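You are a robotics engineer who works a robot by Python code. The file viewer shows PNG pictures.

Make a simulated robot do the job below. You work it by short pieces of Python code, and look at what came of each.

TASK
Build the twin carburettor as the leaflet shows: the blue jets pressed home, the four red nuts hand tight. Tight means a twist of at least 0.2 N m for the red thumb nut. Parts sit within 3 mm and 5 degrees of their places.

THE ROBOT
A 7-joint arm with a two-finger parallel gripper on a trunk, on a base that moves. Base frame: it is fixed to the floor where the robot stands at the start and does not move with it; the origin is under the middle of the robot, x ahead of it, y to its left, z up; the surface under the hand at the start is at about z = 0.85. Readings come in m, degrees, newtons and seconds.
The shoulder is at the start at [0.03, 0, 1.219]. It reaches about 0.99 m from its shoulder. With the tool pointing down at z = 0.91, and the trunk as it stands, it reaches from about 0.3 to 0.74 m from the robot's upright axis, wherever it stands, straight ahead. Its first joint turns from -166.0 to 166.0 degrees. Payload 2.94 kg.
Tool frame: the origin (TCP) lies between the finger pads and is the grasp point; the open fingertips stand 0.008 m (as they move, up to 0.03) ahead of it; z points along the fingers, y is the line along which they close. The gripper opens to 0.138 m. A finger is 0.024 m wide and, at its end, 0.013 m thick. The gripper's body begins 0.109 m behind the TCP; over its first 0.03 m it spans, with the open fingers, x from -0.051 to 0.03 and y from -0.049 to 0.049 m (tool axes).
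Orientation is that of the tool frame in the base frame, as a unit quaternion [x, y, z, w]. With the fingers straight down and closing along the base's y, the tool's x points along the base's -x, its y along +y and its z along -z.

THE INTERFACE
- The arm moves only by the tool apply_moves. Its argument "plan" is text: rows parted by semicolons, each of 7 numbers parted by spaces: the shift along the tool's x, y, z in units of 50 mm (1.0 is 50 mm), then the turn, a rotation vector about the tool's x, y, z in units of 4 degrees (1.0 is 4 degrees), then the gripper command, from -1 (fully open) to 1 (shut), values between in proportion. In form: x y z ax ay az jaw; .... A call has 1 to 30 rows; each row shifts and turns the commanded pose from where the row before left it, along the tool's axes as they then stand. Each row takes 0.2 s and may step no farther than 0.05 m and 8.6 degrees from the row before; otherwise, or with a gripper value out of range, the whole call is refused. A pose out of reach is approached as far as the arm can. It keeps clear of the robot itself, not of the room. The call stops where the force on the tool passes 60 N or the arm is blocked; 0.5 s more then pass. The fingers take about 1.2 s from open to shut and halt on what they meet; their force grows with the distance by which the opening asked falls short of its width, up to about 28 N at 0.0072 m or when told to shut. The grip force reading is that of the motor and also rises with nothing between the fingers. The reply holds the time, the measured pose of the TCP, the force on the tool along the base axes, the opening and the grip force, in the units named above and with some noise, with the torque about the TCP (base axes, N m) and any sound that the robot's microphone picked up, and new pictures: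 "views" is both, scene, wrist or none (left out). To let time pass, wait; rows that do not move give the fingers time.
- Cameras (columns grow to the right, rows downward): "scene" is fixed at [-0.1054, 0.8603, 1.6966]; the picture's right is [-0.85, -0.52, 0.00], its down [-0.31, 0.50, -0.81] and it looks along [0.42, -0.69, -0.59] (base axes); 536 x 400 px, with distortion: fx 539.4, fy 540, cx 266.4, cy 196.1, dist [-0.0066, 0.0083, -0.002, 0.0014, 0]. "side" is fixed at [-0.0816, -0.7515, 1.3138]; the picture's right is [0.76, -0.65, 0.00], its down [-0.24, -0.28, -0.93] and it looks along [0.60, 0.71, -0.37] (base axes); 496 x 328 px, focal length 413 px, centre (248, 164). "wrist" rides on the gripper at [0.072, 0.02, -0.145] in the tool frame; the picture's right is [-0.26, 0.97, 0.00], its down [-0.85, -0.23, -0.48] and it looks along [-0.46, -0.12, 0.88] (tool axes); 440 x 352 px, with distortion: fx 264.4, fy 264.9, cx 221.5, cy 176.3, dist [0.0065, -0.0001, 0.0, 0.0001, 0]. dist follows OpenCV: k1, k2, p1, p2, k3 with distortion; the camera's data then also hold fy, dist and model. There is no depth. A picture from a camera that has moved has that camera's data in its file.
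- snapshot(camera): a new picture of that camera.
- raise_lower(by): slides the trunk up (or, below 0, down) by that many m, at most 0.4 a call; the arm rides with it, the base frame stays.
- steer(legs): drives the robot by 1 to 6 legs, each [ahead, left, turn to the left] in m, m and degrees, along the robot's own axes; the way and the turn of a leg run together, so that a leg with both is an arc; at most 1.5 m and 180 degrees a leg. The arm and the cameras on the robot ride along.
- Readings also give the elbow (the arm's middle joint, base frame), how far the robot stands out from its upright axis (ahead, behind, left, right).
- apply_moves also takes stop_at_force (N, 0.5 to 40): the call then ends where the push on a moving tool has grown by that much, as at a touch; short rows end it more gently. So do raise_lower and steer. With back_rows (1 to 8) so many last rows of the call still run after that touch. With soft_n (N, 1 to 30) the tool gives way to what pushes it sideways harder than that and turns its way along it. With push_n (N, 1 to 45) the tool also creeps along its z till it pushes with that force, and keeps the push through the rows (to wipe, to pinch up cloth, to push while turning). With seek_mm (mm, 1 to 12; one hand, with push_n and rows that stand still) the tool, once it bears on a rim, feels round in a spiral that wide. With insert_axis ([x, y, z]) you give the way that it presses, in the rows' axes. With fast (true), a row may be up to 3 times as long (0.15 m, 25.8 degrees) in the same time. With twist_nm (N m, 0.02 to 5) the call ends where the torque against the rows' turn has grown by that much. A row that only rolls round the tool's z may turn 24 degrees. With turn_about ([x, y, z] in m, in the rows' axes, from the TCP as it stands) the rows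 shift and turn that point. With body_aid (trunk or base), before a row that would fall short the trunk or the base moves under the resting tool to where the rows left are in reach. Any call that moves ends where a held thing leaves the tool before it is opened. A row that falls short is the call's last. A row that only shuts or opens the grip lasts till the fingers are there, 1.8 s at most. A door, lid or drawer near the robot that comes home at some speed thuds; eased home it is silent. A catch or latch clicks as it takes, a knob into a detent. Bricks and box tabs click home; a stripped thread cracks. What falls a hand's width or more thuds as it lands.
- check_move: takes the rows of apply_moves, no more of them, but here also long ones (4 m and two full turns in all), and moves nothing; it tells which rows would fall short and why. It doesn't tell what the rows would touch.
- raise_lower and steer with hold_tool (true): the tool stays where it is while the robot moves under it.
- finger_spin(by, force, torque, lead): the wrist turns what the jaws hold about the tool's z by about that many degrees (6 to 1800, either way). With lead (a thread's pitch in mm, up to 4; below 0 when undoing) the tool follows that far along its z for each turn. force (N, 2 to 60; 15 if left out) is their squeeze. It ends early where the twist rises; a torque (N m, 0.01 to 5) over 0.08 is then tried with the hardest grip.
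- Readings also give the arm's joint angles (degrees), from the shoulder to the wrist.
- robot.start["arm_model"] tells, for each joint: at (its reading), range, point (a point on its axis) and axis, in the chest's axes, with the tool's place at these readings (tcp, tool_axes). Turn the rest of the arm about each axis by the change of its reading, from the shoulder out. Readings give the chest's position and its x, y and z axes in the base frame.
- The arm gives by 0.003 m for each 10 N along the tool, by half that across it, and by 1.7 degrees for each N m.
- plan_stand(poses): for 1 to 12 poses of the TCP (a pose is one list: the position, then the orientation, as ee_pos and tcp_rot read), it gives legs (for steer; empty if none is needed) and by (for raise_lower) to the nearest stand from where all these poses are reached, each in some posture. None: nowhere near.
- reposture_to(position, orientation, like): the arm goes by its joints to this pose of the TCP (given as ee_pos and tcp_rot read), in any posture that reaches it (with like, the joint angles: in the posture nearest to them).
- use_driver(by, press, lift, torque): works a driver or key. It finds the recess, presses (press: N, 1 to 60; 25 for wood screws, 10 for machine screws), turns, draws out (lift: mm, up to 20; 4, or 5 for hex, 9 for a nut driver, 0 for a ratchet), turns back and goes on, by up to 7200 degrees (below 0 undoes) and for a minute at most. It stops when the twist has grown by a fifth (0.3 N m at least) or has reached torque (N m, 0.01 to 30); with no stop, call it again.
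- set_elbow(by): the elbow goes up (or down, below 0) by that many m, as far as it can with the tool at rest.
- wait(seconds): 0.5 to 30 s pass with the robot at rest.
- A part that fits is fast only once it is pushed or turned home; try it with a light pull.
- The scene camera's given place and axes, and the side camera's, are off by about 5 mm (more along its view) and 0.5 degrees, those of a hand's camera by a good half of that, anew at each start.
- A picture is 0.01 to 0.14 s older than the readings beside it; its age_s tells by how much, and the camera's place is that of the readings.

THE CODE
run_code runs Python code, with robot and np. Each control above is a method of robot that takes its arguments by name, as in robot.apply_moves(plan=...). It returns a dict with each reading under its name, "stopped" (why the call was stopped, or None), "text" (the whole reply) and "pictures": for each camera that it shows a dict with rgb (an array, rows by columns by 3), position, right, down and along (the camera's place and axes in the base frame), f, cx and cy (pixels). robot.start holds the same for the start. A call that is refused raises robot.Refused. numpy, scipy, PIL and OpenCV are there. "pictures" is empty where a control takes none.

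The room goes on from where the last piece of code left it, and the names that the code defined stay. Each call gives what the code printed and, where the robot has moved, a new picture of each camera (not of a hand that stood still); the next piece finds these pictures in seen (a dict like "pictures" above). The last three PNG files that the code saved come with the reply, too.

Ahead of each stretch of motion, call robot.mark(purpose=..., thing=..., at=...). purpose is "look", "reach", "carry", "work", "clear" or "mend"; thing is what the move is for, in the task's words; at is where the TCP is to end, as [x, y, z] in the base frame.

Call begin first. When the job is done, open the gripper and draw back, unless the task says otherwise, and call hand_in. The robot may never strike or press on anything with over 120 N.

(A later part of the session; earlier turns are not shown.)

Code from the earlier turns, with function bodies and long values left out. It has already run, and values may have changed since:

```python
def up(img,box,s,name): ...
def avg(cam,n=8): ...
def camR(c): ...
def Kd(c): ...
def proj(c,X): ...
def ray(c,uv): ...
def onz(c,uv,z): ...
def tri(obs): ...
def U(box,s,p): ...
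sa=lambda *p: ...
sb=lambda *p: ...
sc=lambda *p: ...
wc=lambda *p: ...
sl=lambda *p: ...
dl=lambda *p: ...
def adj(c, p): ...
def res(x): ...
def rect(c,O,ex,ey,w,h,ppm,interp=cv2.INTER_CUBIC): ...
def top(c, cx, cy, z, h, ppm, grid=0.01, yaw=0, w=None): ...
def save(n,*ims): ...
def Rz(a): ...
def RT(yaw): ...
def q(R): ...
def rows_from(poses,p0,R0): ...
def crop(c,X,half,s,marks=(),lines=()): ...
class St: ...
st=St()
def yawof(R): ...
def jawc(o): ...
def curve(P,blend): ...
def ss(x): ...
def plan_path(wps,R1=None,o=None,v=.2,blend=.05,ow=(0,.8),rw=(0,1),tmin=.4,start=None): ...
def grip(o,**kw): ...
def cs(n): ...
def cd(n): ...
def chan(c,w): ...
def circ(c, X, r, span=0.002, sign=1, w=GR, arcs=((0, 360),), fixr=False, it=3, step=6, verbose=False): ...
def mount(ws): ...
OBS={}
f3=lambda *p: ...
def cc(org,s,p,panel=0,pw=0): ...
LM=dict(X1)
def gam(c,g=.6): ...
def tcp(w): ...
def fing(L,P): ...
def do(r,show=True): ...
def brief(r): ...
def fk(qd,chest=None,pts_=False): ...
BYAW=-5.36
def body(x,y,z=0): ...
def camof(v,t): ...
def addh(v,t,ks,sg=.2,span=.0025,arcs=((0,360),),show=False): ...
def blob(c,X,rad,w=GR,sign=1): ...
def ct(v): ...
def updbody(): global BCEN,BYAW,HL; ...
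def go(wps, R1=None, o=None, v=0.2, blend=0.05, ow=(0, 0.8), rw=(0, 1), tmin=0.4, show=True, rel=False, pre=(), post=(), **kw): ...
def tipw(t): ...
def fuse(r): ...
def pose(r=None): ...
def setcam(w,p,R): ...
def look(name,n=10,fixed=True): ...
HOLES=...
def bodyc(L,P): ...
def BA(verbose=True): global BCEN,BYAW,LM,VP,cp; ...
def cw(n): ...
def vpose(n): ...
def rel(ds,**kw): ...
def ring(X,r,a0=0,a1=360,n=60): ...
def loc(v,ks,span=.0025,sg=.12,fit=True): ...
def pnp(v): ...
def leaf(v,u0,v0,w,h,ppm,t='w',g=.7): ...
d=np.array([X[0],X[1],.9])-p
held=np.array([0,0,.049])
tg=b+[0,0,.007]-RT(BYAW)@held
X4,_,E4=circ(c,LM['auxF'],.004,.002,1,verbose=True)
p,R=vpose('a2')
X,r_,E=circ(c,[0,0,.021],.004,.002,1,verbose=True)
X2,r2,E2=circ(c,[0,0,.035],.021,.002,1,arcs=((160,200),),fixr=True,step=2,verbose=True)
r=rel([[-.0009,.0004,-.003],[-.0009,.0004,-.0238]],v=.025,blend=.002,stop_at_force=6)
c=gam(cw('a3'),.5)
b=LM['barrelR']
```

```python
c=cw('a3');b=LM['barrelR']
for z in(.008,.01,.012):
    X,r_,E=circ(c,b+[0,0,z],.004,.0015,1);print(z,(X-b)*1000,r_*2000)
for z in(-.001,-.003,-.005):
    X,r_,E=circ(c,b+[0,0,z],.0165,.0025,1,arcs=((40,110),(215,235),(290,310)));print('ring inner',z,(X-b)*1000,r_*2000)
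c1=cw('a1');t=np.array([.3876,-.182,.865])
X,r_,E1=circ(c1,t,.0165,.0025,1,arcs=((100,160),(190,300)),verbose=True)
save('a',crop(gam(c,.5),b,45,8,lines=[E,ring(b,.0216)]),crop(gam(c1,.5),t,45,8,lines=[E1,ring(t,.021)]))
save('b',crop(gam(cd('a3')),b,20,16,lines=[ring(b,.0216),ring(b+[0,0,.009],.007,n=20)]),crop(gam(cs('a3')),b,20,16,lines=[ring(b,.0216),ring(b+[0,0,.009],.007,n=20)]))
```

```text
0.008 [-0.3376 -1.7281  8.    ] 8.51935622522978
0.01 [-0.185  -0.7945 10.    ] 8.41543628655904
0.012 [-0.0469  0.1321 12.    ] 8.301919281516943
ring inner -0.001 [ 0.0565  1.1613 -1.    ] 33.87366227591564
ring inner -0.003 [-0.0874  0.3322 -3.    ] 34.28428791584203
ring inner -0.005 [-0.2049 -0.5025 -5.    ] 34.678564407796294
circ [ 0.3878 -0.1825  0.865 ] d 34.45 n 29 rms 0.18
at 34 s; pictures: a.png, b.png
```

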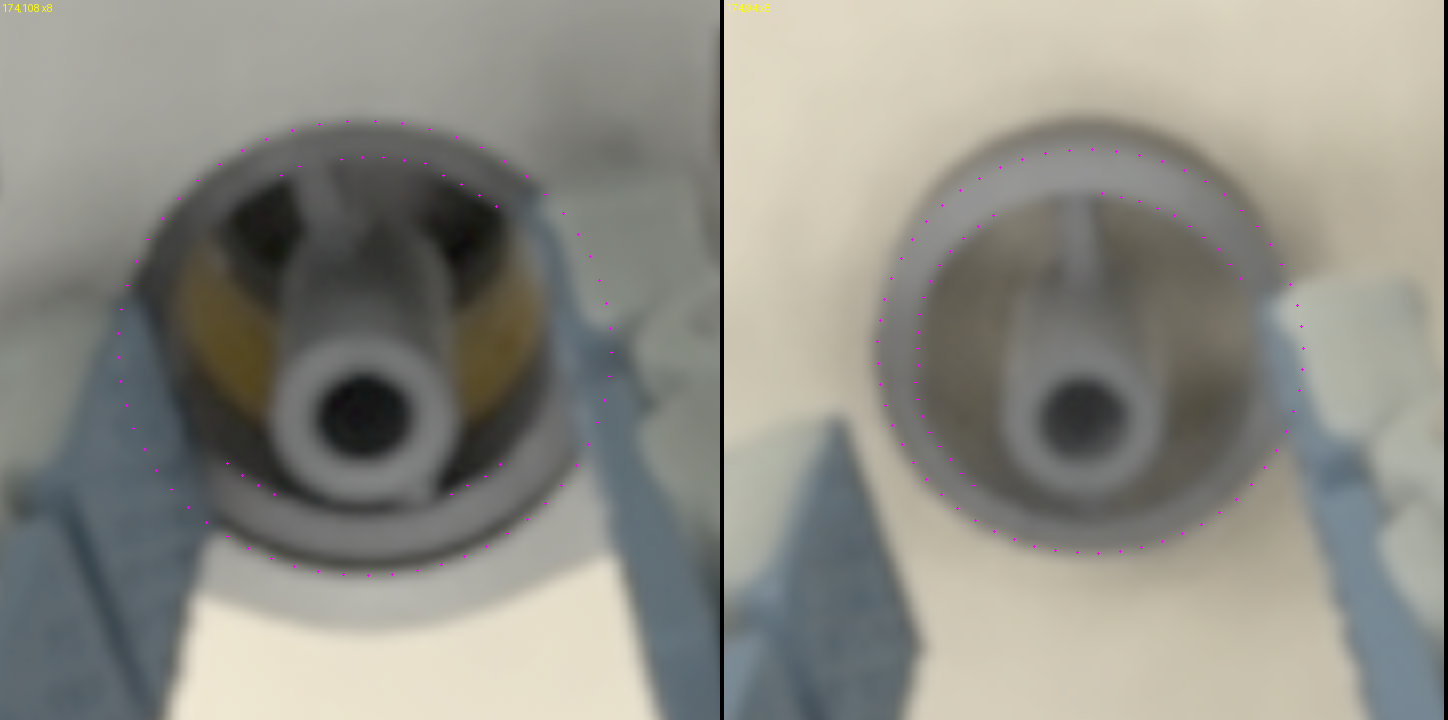

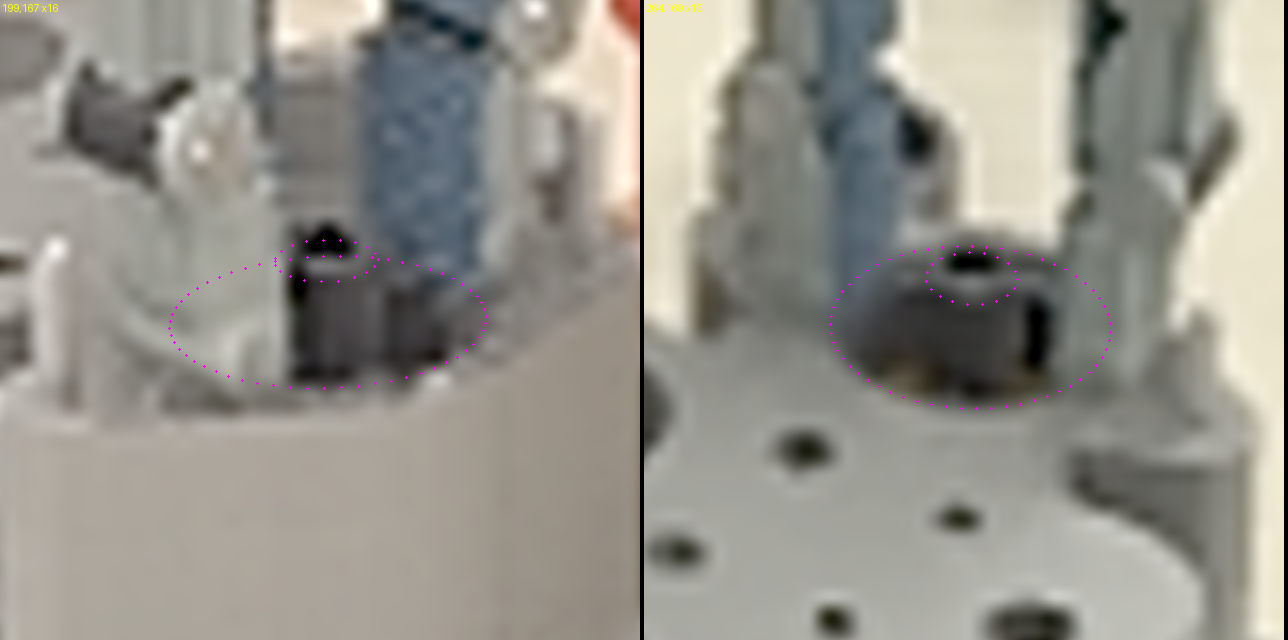

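```python
robot.mark(purpose='mend',thing='black insert: spokes as in the leaflet',at=list(st.cP))
grip(.009)
go([st.cP+[0,0,.0005]],BYAW-90,tmin=.6)
robot.mark(purpose='clear',thing='black insert (right barrel)',at=list(st.cP))
grip(.034)
look('a4');loc('a4',['pump','jetR','jetL','tubeR','tubeL','bowl'])
c=gam(cw('a4'),.5);b=LM['barrelR']
save('a',top(c,*b[:2],b[2]-.003,.03,11000,grid=0,yaw=BYAW),top(gam(cw('a2'),.5),*LM['auxF'][:2],.865,.03,11000,grid=0,yaw=BYAW))
print(LM['auxF'])
```

```text
t35.3 p [ 0.4097 -0.0833  0.9641] (ee[-0.1 -0.2 -0.2]) yaw -82.90 lean [ 0.24 -0.07] F [-0.4, 0.0, -0.2] T [-0.04, 0.01, 0.04] open 0.0133 ff 14.0 | stopped: None
   > mean force: [0.03, 0.21, -0.04]
t36.2 p [ 0.4091 -0.0846  0.9655] (ee[ 0.6 -0.5 -0.2]) yaw -95.01 lean [ 0.06 -0.11] F [-0.4, 0.4, -0.3] T [-0.02, -0.02, 0.01] open 0.0133 ff 13.9 | stopped: None
   meas-cmd [ 0.2 -0.1 -0.4] [-0.11 -0.06  0.25]
t37.0 p [ 0.4093 -0.0845  0.9655] (ee[ 0.6 -0.6 -0.2]) yaw -95.08 lean [ 0.06 -0.11] F [0.0, -0.3, 0.8] T [-0.01, 0.02, 0.0] open 0.0336 ff 0.1 | stopped: None
   > mean force: [-0.11, -0.08, -0.09]
pump d 14.23 [-0.3 -0.3] 60  | jetR d 6.51 [-0.2 -0.3] 60  | jetL d 6.61 [-0.2 -0.3] 60  | tubeR d 9.37 [-0.2 -0.3] 60  | tubeL d 9.43 [-0.2 -0.3] 60  | bowl d 40.49 [-0.1 -0.3] 60  | 
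pnp cost 1.3 tcp [ 0.4094 -0.0842  0.9651] vis-read [ 0.13  0.27 -0.4 ] vis-cmd [ 0.54  0.2  -0.83] lean [ 0.08 -0.09]
[ 0.5025 -0.2046  0.8793]
at 37 s; pictures: scene, wrist, side, a.png
```

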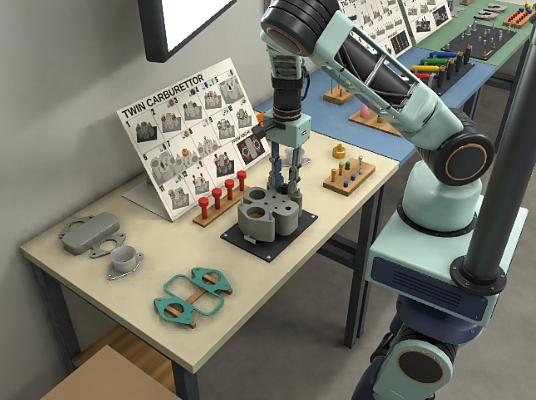

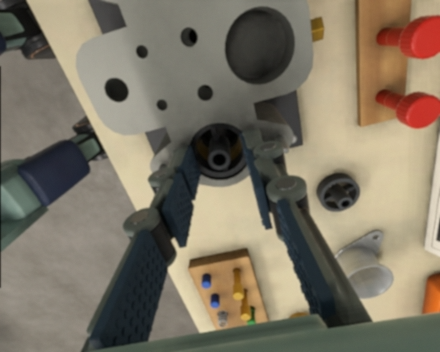

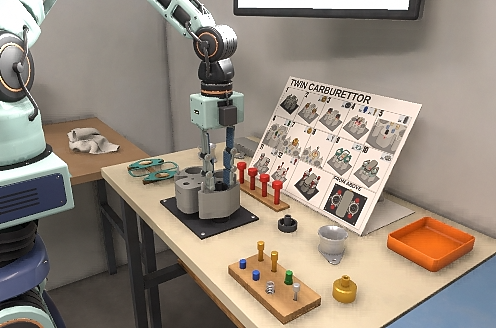

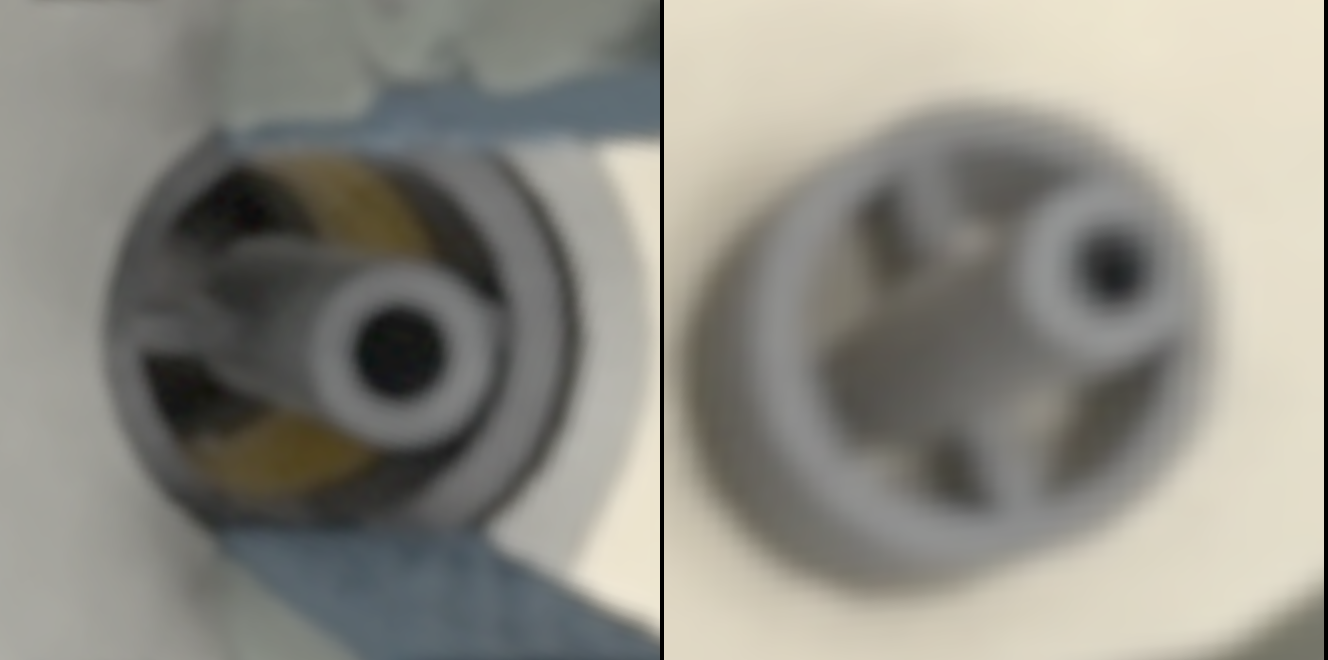

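```python
t=LM['auxF'];p=st.cP
robot.mark(purpose='reach',thing='black insert (far)',at=[t[0],t[1],.9])
go([[p[0],p[1],1.008],[t[0]-.01,t[1]+.01,.99],[t[0],t[1],.924]],BYAW+17.5-90,blend=.05,rw=(.15,.95))
look('a5');c=cw('a5')
X,r_,E=circ(c,t,.004,.0025,1,verbose=True);OBS[('auxF','a5','w')]=(proj(c,X),.15)
save('a',top(gam(c,.5),*X[:2],.865,.03,11000,grid=0,yaw=BYAW+17.5))
print((X-t)*1000)
```

```text
t39.4 p [ 0.5014 -0.2039  0.9216] (ee[0.6 0.7 0.4]) yaw -77.75 lean [-0.18 -0.28] F [-0.6, 0.2, -0.4] T [-0.02, -0.02, -0.02] open 0.0336 ff 0.1 | stopped: None
   meas-cmd [-1.   0.7 -2.4] [-0.28  0.18  0.01]
circ [ 0.5026 -0.2049  0.8793] d 8.46 n 60 rms 0.05
[ 0.0866 -0.2444  0.    ]
at 39 s; pictures: scene, wrist, side, a.png
```

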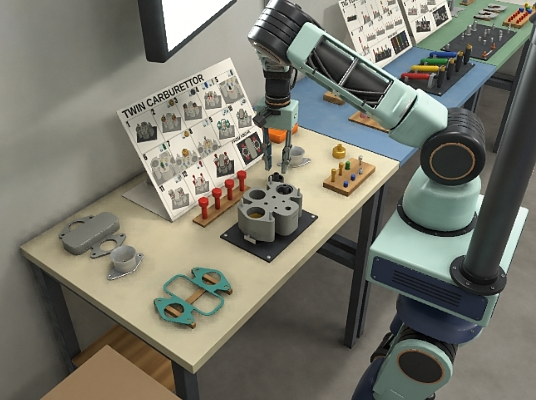

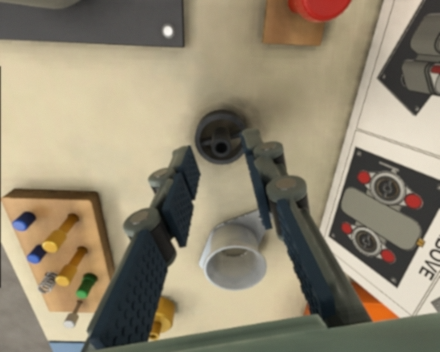

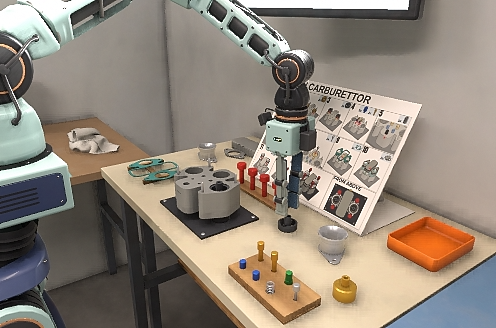

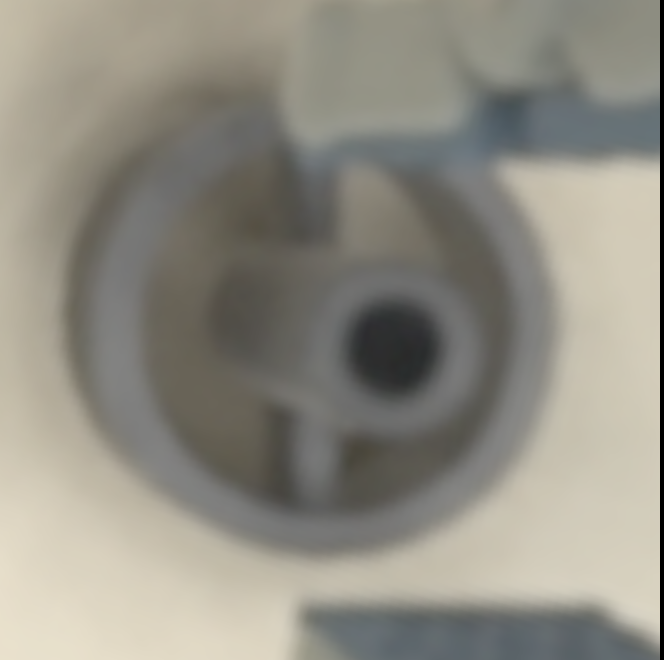

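```python
c=cw('a5');OBS[('screw_farR','a5','w')]=(blob(c,LM['screw_farR'],8),.25)
p,R=vpose('a5');d=np.array([X[0],X[1],.9])-p;print(d)
rel([[d[0],d[1],d[2]/2],d],v=.06,blend=.005)
grip(.009)
b=LM['barrelL'];held=np.array([0,0,.05]);tg=b+[0,0,.007]-RT(BYAW)@held;p=st.cP
robot.mark(purpose='carry',thing='black insert into the left barrel',at=[b[0],b[1],.966])
go([[p[0],p[1],1.025],[tg[0],tg[1],1.025],tg],BYAW,blend=.06)
look('a6');p,R=loc('a6',['pump','jetR','jetL','tubeR'])
c=ct('a6')
X,r_,E=circ(c,[0,0,.021],.004,.0012,1,verbose=True)
X2,r2,E2=circ(c,[0,0,.0355],.021,.002,1,arcs=((160,200),),fixr=True,step=2,verbose=True)
print('hub - hole',(p+R@[X[0],X[1],.05]-b)*1000)
save('a',crop(gam(c,.5),X+[0,0,.014],45,8,[X],[E,E2,ring([X[0],X[1],.05],.021,-60,60,20)]),top(gam(cw('a6'),.5),*p[:2],p[2]-.0355,.03,11000,grid=0,yaw=BYAW))
```

```text
[ 0.0011 -0.001  -0.0216]
t40.2 p [ 0.504  -0.2062  0.9009] (ee[ 0.5 -0.1  0.6]) yaw -77.75 lean [-0.16 -0.32] F [-0.3, 0.8, 0.0] T [-0.02, 0.01, 0.01] open 0.0336 ff 0.0 | stopped: None
   meas-cmd [ 0.4 -0.6 -1.5] [-0.32  0.16  0.01]
t41.4 p [ 0.5035 -0.2058  0.901 ] (ee[ 0.5 -0.1  0.6]) yaw -77.76 lean [-0.06 -0.31] F [0.0, -0.8, 0.1] T [-0.03, -0.01, 0.0] open 0.0151 ff 15.9 | stopped: None
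   > mean force: [0.12, 0.06, 0.03]
t44.7 p [0.4191 0.0298 0.9901] (ee[-0.2 -0.5  1.6]) yaw -5.13 lean [-0.19  0.04] F [-0.7, -0.2, -0.3] T [0.03, 0.0, -0.04] open 0.0151 ff 16.7 | stopped: None
   meas-cmd [-1.1 -1.1 -0.3] [0.04 0.19 0.13]
pump d 14.13 [-0.2 -0.7] 60  | jetR d 6.15 [-0.2 -0.8] 60  | jetL d 6.16 [-0.  -0.6] 60  | tubeR d 8.88 [-0.  -0.8] 60  | 
pnp cost 1.3 tcp [0.4192 0.0303 0.9895] vis-read [ 0.18  0.43 -0.56] vis-cmd [-0.96 -0.67 -0.87] lean [-0.19  0.09]
circ [0.     0.0005 0.021 ] d 8.84 n 60 rms 0.37
circ [0.0002 0.0005 0.0355] d 42.00 n 14 rms 0.44
hub - hole [-1.0985 -0.1195  6.1316]
at 45 s; pictures: scene, wrist, side, a.png
```

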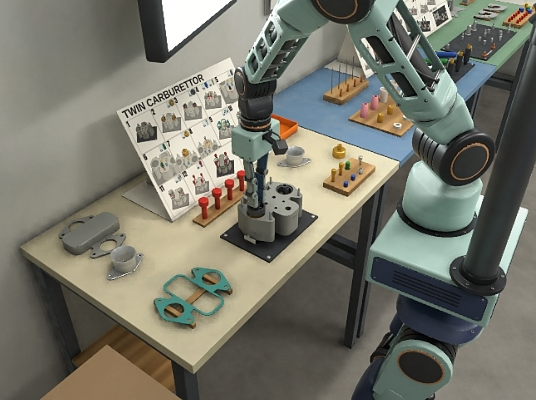

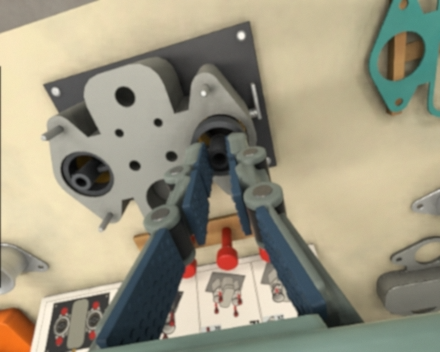

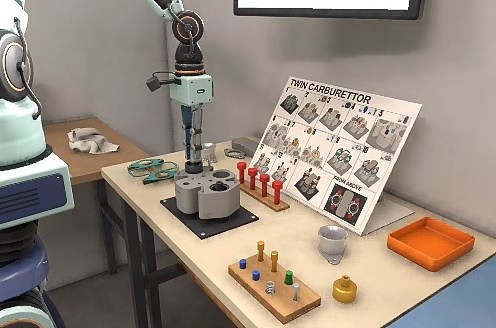

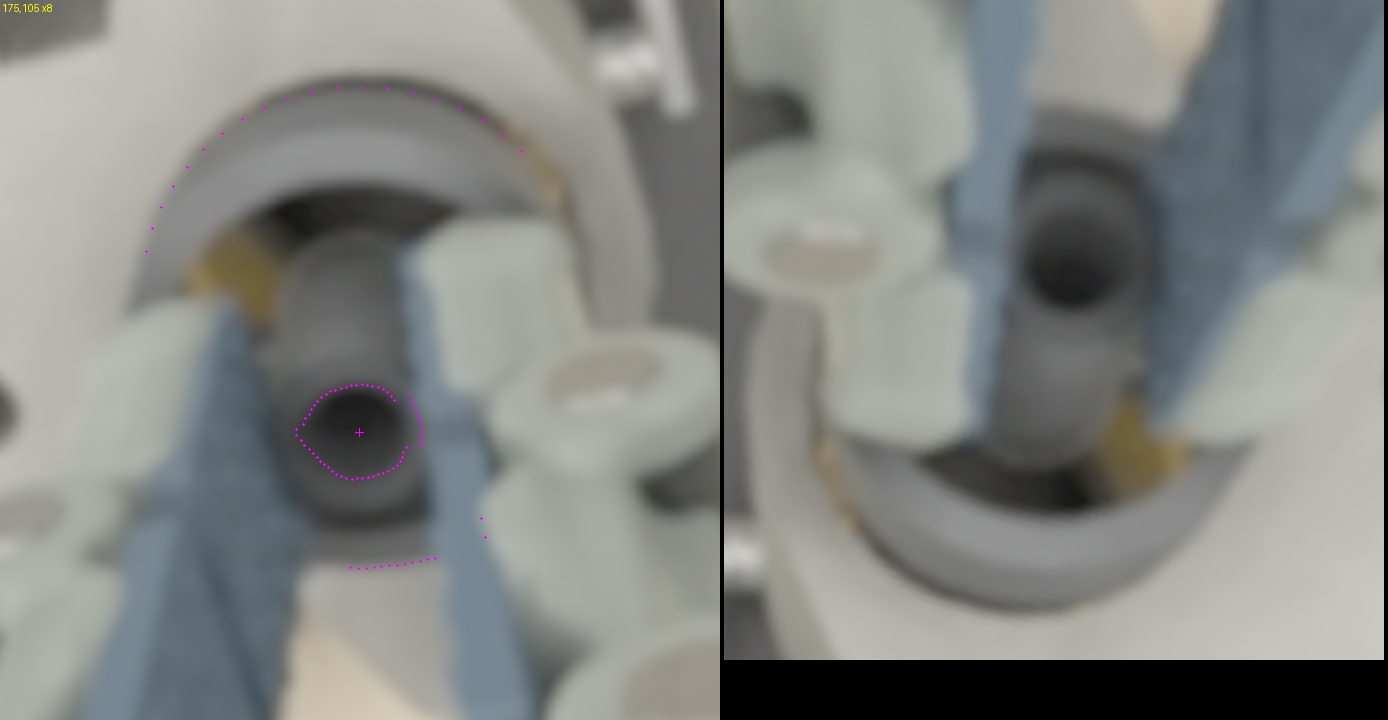

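```python
r=rel([[.0011,.0003,-.003],[.0011,.0003,-.023]],v=.025,blend=.002,stop_at_force=6)
if not r['stopped']:
    robot.mark(purpose='clear',thing='black insert (left barrel)',at=list(st.cP))
    grip(.03)
look('a7');loc('a7',['pump','jetR','jetL','tubeR'])
c=cw('a7');b=LM['barrelL']
for bb in (b,LM['barrelR']):
  for z in(.01,.012):
    X,r_,E=circ(c,bb+[0,0,z],.004,.0015,1);print(z,(X-bb)*1000,r_*2000)
save('a',top(gam(c,.5),*b[:2],b[2]-.003,.03,11000,grid=0,yaw=BYAW))
ims=[]
for v,t in[('a1','w'),('a5','w'),('start','d')]:
    ims.append(crop(gam(camof(v,t),.8),np.array([.34,-.325,.875]),60 if t=='w' else 50,6 if t=='w' else 8))
save('b',*ims[:2]);save('c',crop(cd('start'),np.array([.335,-.325,.875]),50,14))
```

```text
t46.9 p [0.4208 0.0319 0.9676] (ee[-0.8  0.6 -0.3]) yaw -5.06 lean [-0.08 -0.02] F [-0.2, -0.9, 0.7] T [-0.05, -0.04, -0.03] open 0.0151 ff 16.8 | stopped: None
   meas-cmd [-0.5  0.7  0.2] [-0.02  0.08  0.2 ]
t47.5 p [0.4207 0.032  0.9675] (ee[-0.8  0.6 -0.2]) yaw -5.06 lean [-0.07 -0.04] F [-0.8, -0.4, -0.6] T [-0.01, -0.01, 0.0] open 0.0302 ff 0.2 | stopped: None
   > mean force: [-0.06, 0.04, 0.39]
pump d 14.27 [-0.1 -0.2] 60  | jetR d 6.26 [ 0.  -0.2] 60  | jetL d 6.28 [ 0.  -0.1] 60  | tubeR d 8.99 [ 0.1 -0.2] 60  | 
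pnp cost 1.0 tcp [0.4208 0.0319 0.967 ] vis-read [ 0.11 -0.08 -0.53] vis-cmd [-0.5   0.66 -0.4 ] lean [-0.08 -0.03]
0.01 [ 1.6919  0.476  10.    ] 8.576883529087603
0.012 [ 0.8353  0.8187 12.    ] 8.4744153318387
0.01 [ 0.5654 -1.5275 10.    ] 8.074037513524564
0.012 [-0.1466  0.2565 12.    ] 7.9782623329812115
at 48 s; pictures: scene, wrist, side, a.png, b.png, c.png
```

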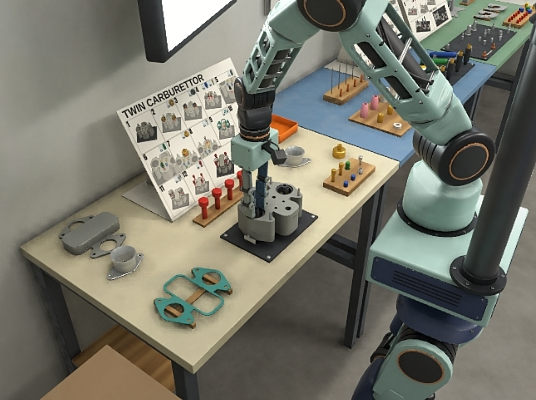

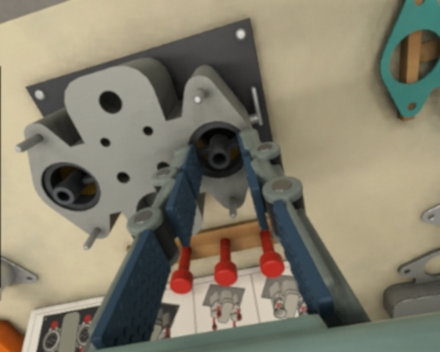

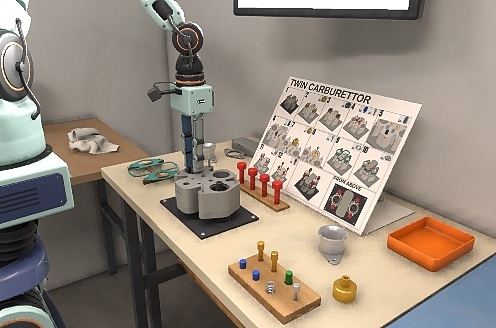

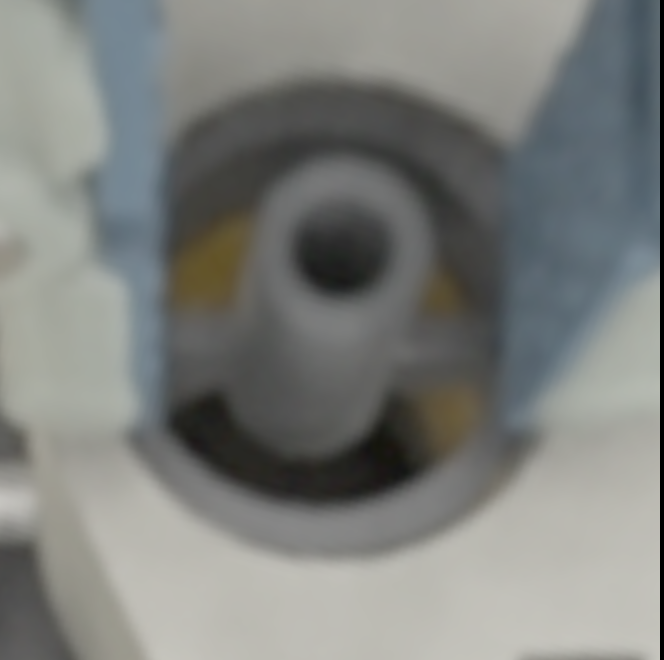

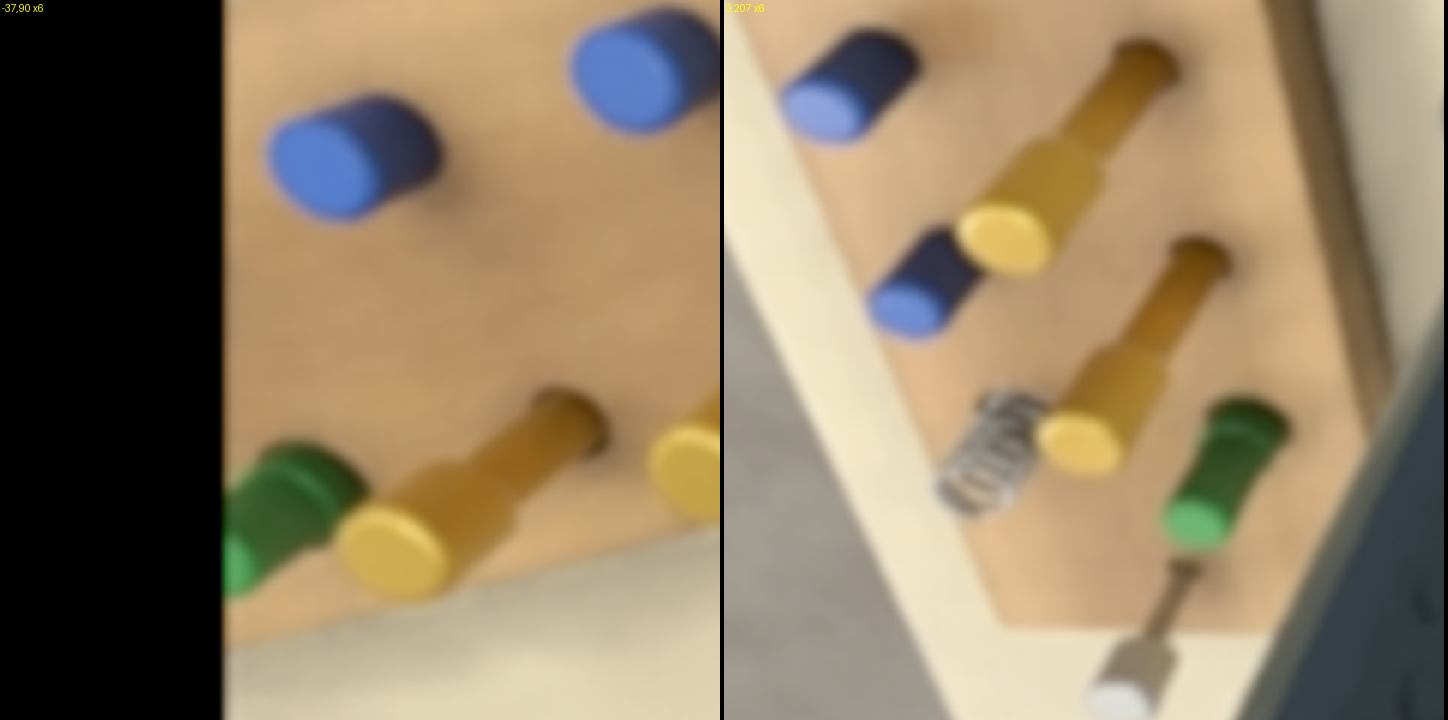

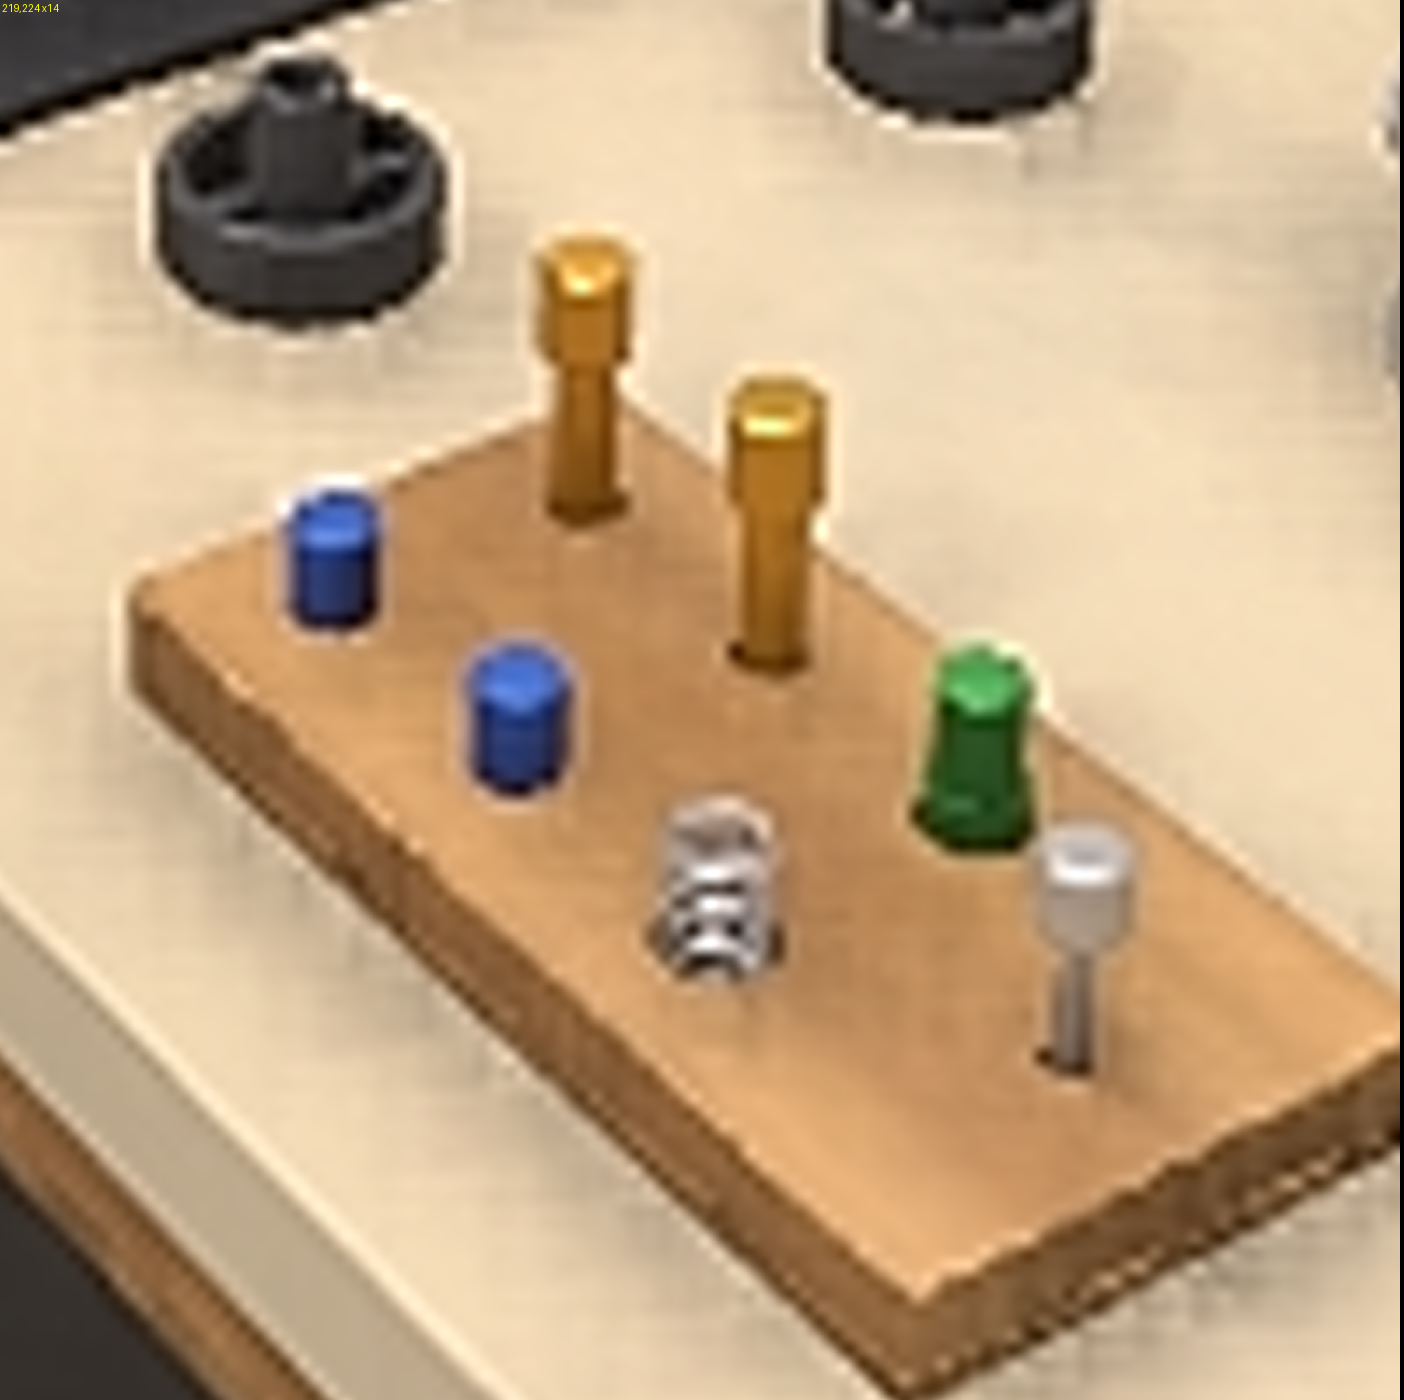

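```python
u5=lambda *p:cc((3,207),6,p,1,724); u1=lambda *p:cc((-37,90),6,p)
for k,v,uv in [('blue1','a1',u1(626,79)),('blue2','a1',u1(322,168)),('tube2','a1',u1(394,553)),('blue1','a5',u5(824,111)),('blue2','a5',u5(908,309)),('tube1','a5',u5(1005,238)),('tube2','a5',u5(1081,444)),('green','a5',u5(1196,522)),('needle','a5',u5(1121,701))]:
    OBS[(k,v,'w')]=(np.array(uv),.5)
sd=BA()
for k in('blue1','blue2','tube1','tube2','green','spring','needle','float'): print(k,LM[k],sd[k])
t=LM['blue1'];p=st.cP
robot.mark(purpose='reach',thing='blue jet',at=[t[0],t[1],.899])
go([[p[0],p[1],1.015],[t[0],t[1],1.0],[t[0],t[1],.922]],BYAW,.026,blend=.06,ow=(.3,.8))
look('j1');c=cw('j1')
BL=(-1,0,1)
X,r_,E=circ(c,t,.0055,.002,-1,BL,arcs=((-90,90),),verbose=True)
X2,r2,E2=circ(c,t-[0,0,.014],.0055,.002,-1,BL,arcs=((110,250),),verbose=True)
save('a',crop(c,t,30,12,[t,X],[E,E2]),crop(c,(220,176),180,2))
```

```text
cost 43.7 wrist [ 1.2547 -2.214   4.8863 -5.0553  1.1058  0.4001] sd [0.2659 0.5479 1.039  1.5495 1.2494 1.1725] body [ 0.4149 -0.0268  0.9334] -5.26739824219971 [0.0076 0.0278 0.03  ]
('start', 's') rms 0.17  []
('start', 'd') rms 0.20  []
('start', 'w') rms 0.24 [-0.01  0.32 -0.33 -1.28  0.91 -0.42] []
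('v1', 'w') rms 0.08 [ 0.32 -0.13  0.06  0.27  0.11  0.53] []
('v2', 'w') rms 0.04 [-0.25 -0.57 -0.29  0.65 -0.71  0.31] []
('v3', 'w') rms 0.08 [-0.19 -0.48 -0.44  1.23  0.09 -0.04] []
('v4', 'w') rms 0.05 [ 0.48 -0.4  -0.12  1.23 -0.66 -0.84] []
('v5', 'w') rms 0.04 [-0.12  0.35 -0.33 -0.36  0.01  0.3 ] []
('v8', 'w') rms 0.07 [ 0.14 -0.03 -0.06 -1.13  0.58 -0.4 ] []
('v9', 'w') rms 0.04 [-0.03  0.11  0.28 -0.01  0.45 -0.3 ] []
('a1', 'w') rms 0.08 [-0.38  0.33  0.43 -0.74 -0.12 -0.47] []
('a2', 'w') rms 0.04 [ 0.39  0.23  0.07 -0.09  0.04  0.83] []
('a3', 'w') rms 0.03 [-0.09  1.06  0.03 -1.37 -0.44 -0.12] []
('a4', 'w') rms 0.03 [ 0.02 -0.33 -0.03  0.54  0.32 -0.15] []
('a5', 'w') rms 0.12 [ 0.1  -0.13 -0.07 -0.28 -0.42  0.46] []
('a6', 'w') rms 0.04 [ 0.27 -0.19  0.37  0.24  1.02 -0.27] []
('a7', 'w') rms 0.04 [-0.06 -0.08  0.39  0.12 -0.01  0.12] []
blue1 [ 0.3221 -0.269   0.8784] [0.0004 0.0005 0.0012]
blue2 [ 0.3185 -0.3088  0.8784] [0.0005 0.0005 0.0012]
tube1 [ 0.3615 -0.2728  0.9023] [0.0004 0.0005 0.0012]
tube2 [ 0.3579 -0.3125  0.9024] [0.0005 0.0005 0.0012]
green [ 0.3545 -0.3521  0.8855] [0.0006 0.0006 0.0013]
spring [ 0.3143 -0.3485  0.88  ] [0.0007 0.0007 0.0014]
needle [ 0.3328 -0.3897  0.8921] [0.0006 0.0007 0.0013]
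float [ 0.4142 -0.4252  0.8877] [0.0005 0.0005 0.0014]
t51.0 p [ 0.3222 -0.2692  0.922 ] (ee[ 0.4 -0.7 -0. ]) yaw -4.93 lean [ 0.28 -0.11] F [0.5, 1.3, -0.2] T [-0.03, -0.01, -0.04] open 0.0265 ff 0.0 | stopped: None
   meas-cmd [ 0.1 -0.2  0. ] [-0.11 -0.28  0.34]
circ [ 0.3225 -0.2698  0.8784] d 12.12 n 30 rms 0.08
circ [ 0.3226 -0.27    0.8644] d 11.67 n 24 rms 0.09
at 51 s; pictures: scene, wrist, side, a.png
```

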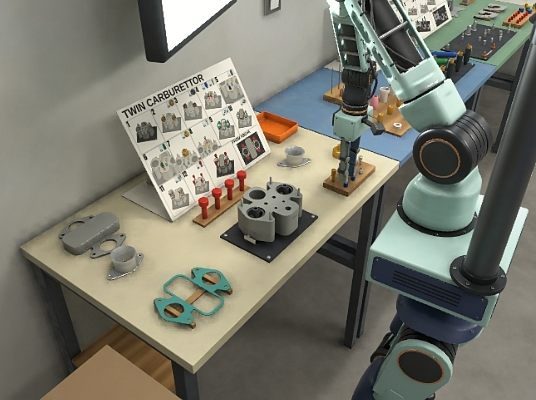

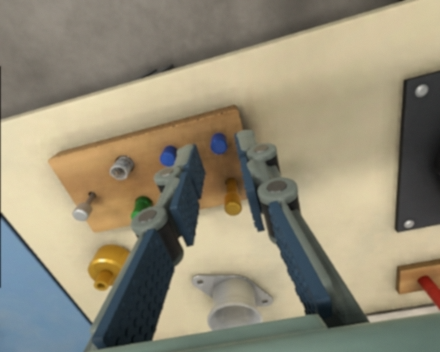

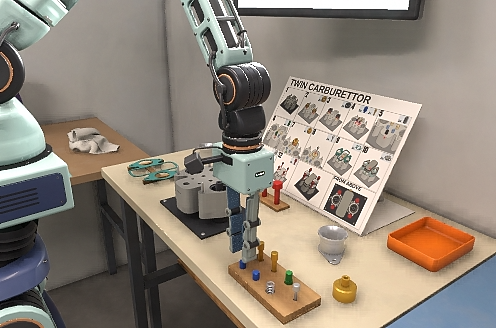

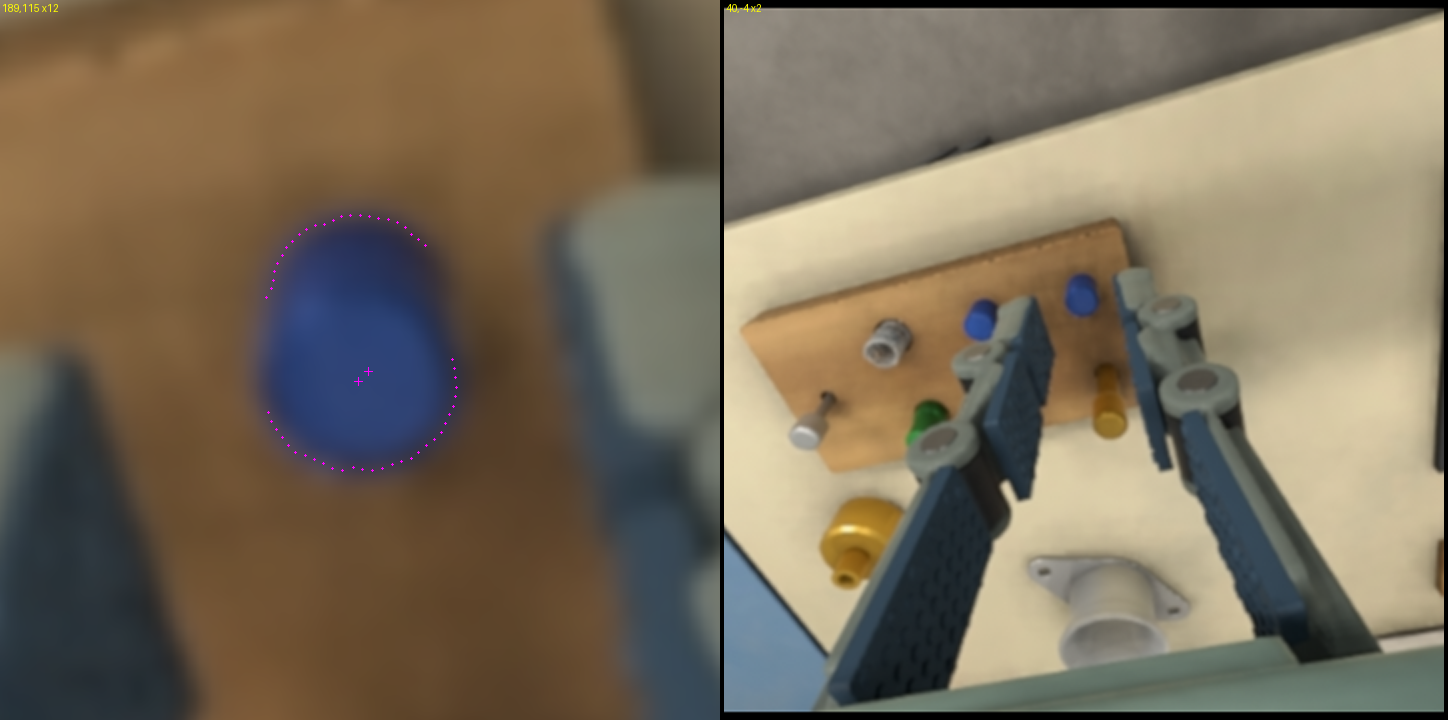

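```python
OBS[('blue1','j1','w')]=(proj(c,X),.2)
for k in('screw_nearR','screw_farR'): OBS[(k,'j1','w')]=(blob(c,LM[k],7),.3)
p,R=vpose('j1');d=np.array([(X[0]+X2[0])/2,(X[1]+X2[1])/2,.898])-p;print(d)
rel([[d[0],d[1],d[2]/2],d],v=.06,blend=.005)
grip(.003)
look('j2')
b=LM['jetL'];held=np.array([0,0,.047]);tg=b+[0,0,.007]-RT(BYAW)@held;p=st.cP
robot.mark(purpose='carry',thing='blue jet to the left jet hole',at=[b[0],b[1],.967])
go([[p[0],p[1],.93],[p[0]+.005,p[1]+.02,1.02],[tg[0],tg[1],1.02],tg],BYAW,blend=[.01,.06,.03])
look('j3');p,R=loc('j3',['pump','jetR'])
c=ct('j3')
save('a',crop(gam(c,.7),np.array([0,0,.035]),36,10,[[0,0,z] for z in(.0195,.0335,.04,.045)]),crop(cd('j3'),b+[0,0,.015],20,18,[p+R@[0,0,z] for z in(.0195,.0335,.04,.045)]))
save('b',crop(cs('j3'),b+[0,0,.015],20,18,[p+R@[0,0,z] for z in(.0195,.0335,.04,.045)]),crop(cw('j3'),(220,176),180,2))
```

```text
[ 0.0004 -0.0008 -0.024 ]
t52.3 p [ 0.3236 -0.2697  0.8972] (ee[ 0.4 -0.4  0.6]) yaw -4.90 lean [ 0.36 -0.14] F [-0.6, 0.0, 0.1] T [0.0, 0.0, 0.03] open 0.0265 ff 0.1 | stopped: None
   meas-cmd [ 1.2  0.1 -0.8] [-0.14 -0.36  0.37]
t53.0 p [ 0.3236 -0.2697  0.8972] (ee[ 0.3 -0.4  0.6]) yaw -4.88 lean [ 0.36 -0.14] F [-0.1, 0.6, 0.3] T [-0.03, 0.0, 0.02] open 0.0129 ff 24.5 | stopped: None
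   > mean force: [-0.28, 0.01, 0.19]
t56.1 p [ 0.3887 -0.0082  0.9874] (ee[-0.7  0.1  0.6]) yaw -5.06 lean [-0.02  0.07] F [-0.1, 0.2, 0.0] T [0.01, -0.01, -0.02] open 0.0129 ff 24.3 | stopped: None
   meas-cmd [-0.8  0.3 -0. ] [0.07 0.02 0.21]
pump d 14.17 [-0.1 -0.1] 60  | jetR d 6.30 [-0.  -0.1] 60  | 
pnp cost 0.1 tcp [ 0.3888 -0.0081  0.9873] vis-read [ 0.09  0.06 -0.1 ] vis-cmd [-0.73  0.35 -0.12] lean [-0.02  0.08]
at 56 s; pictures: scene, wrist, side, a.png, b.png
```

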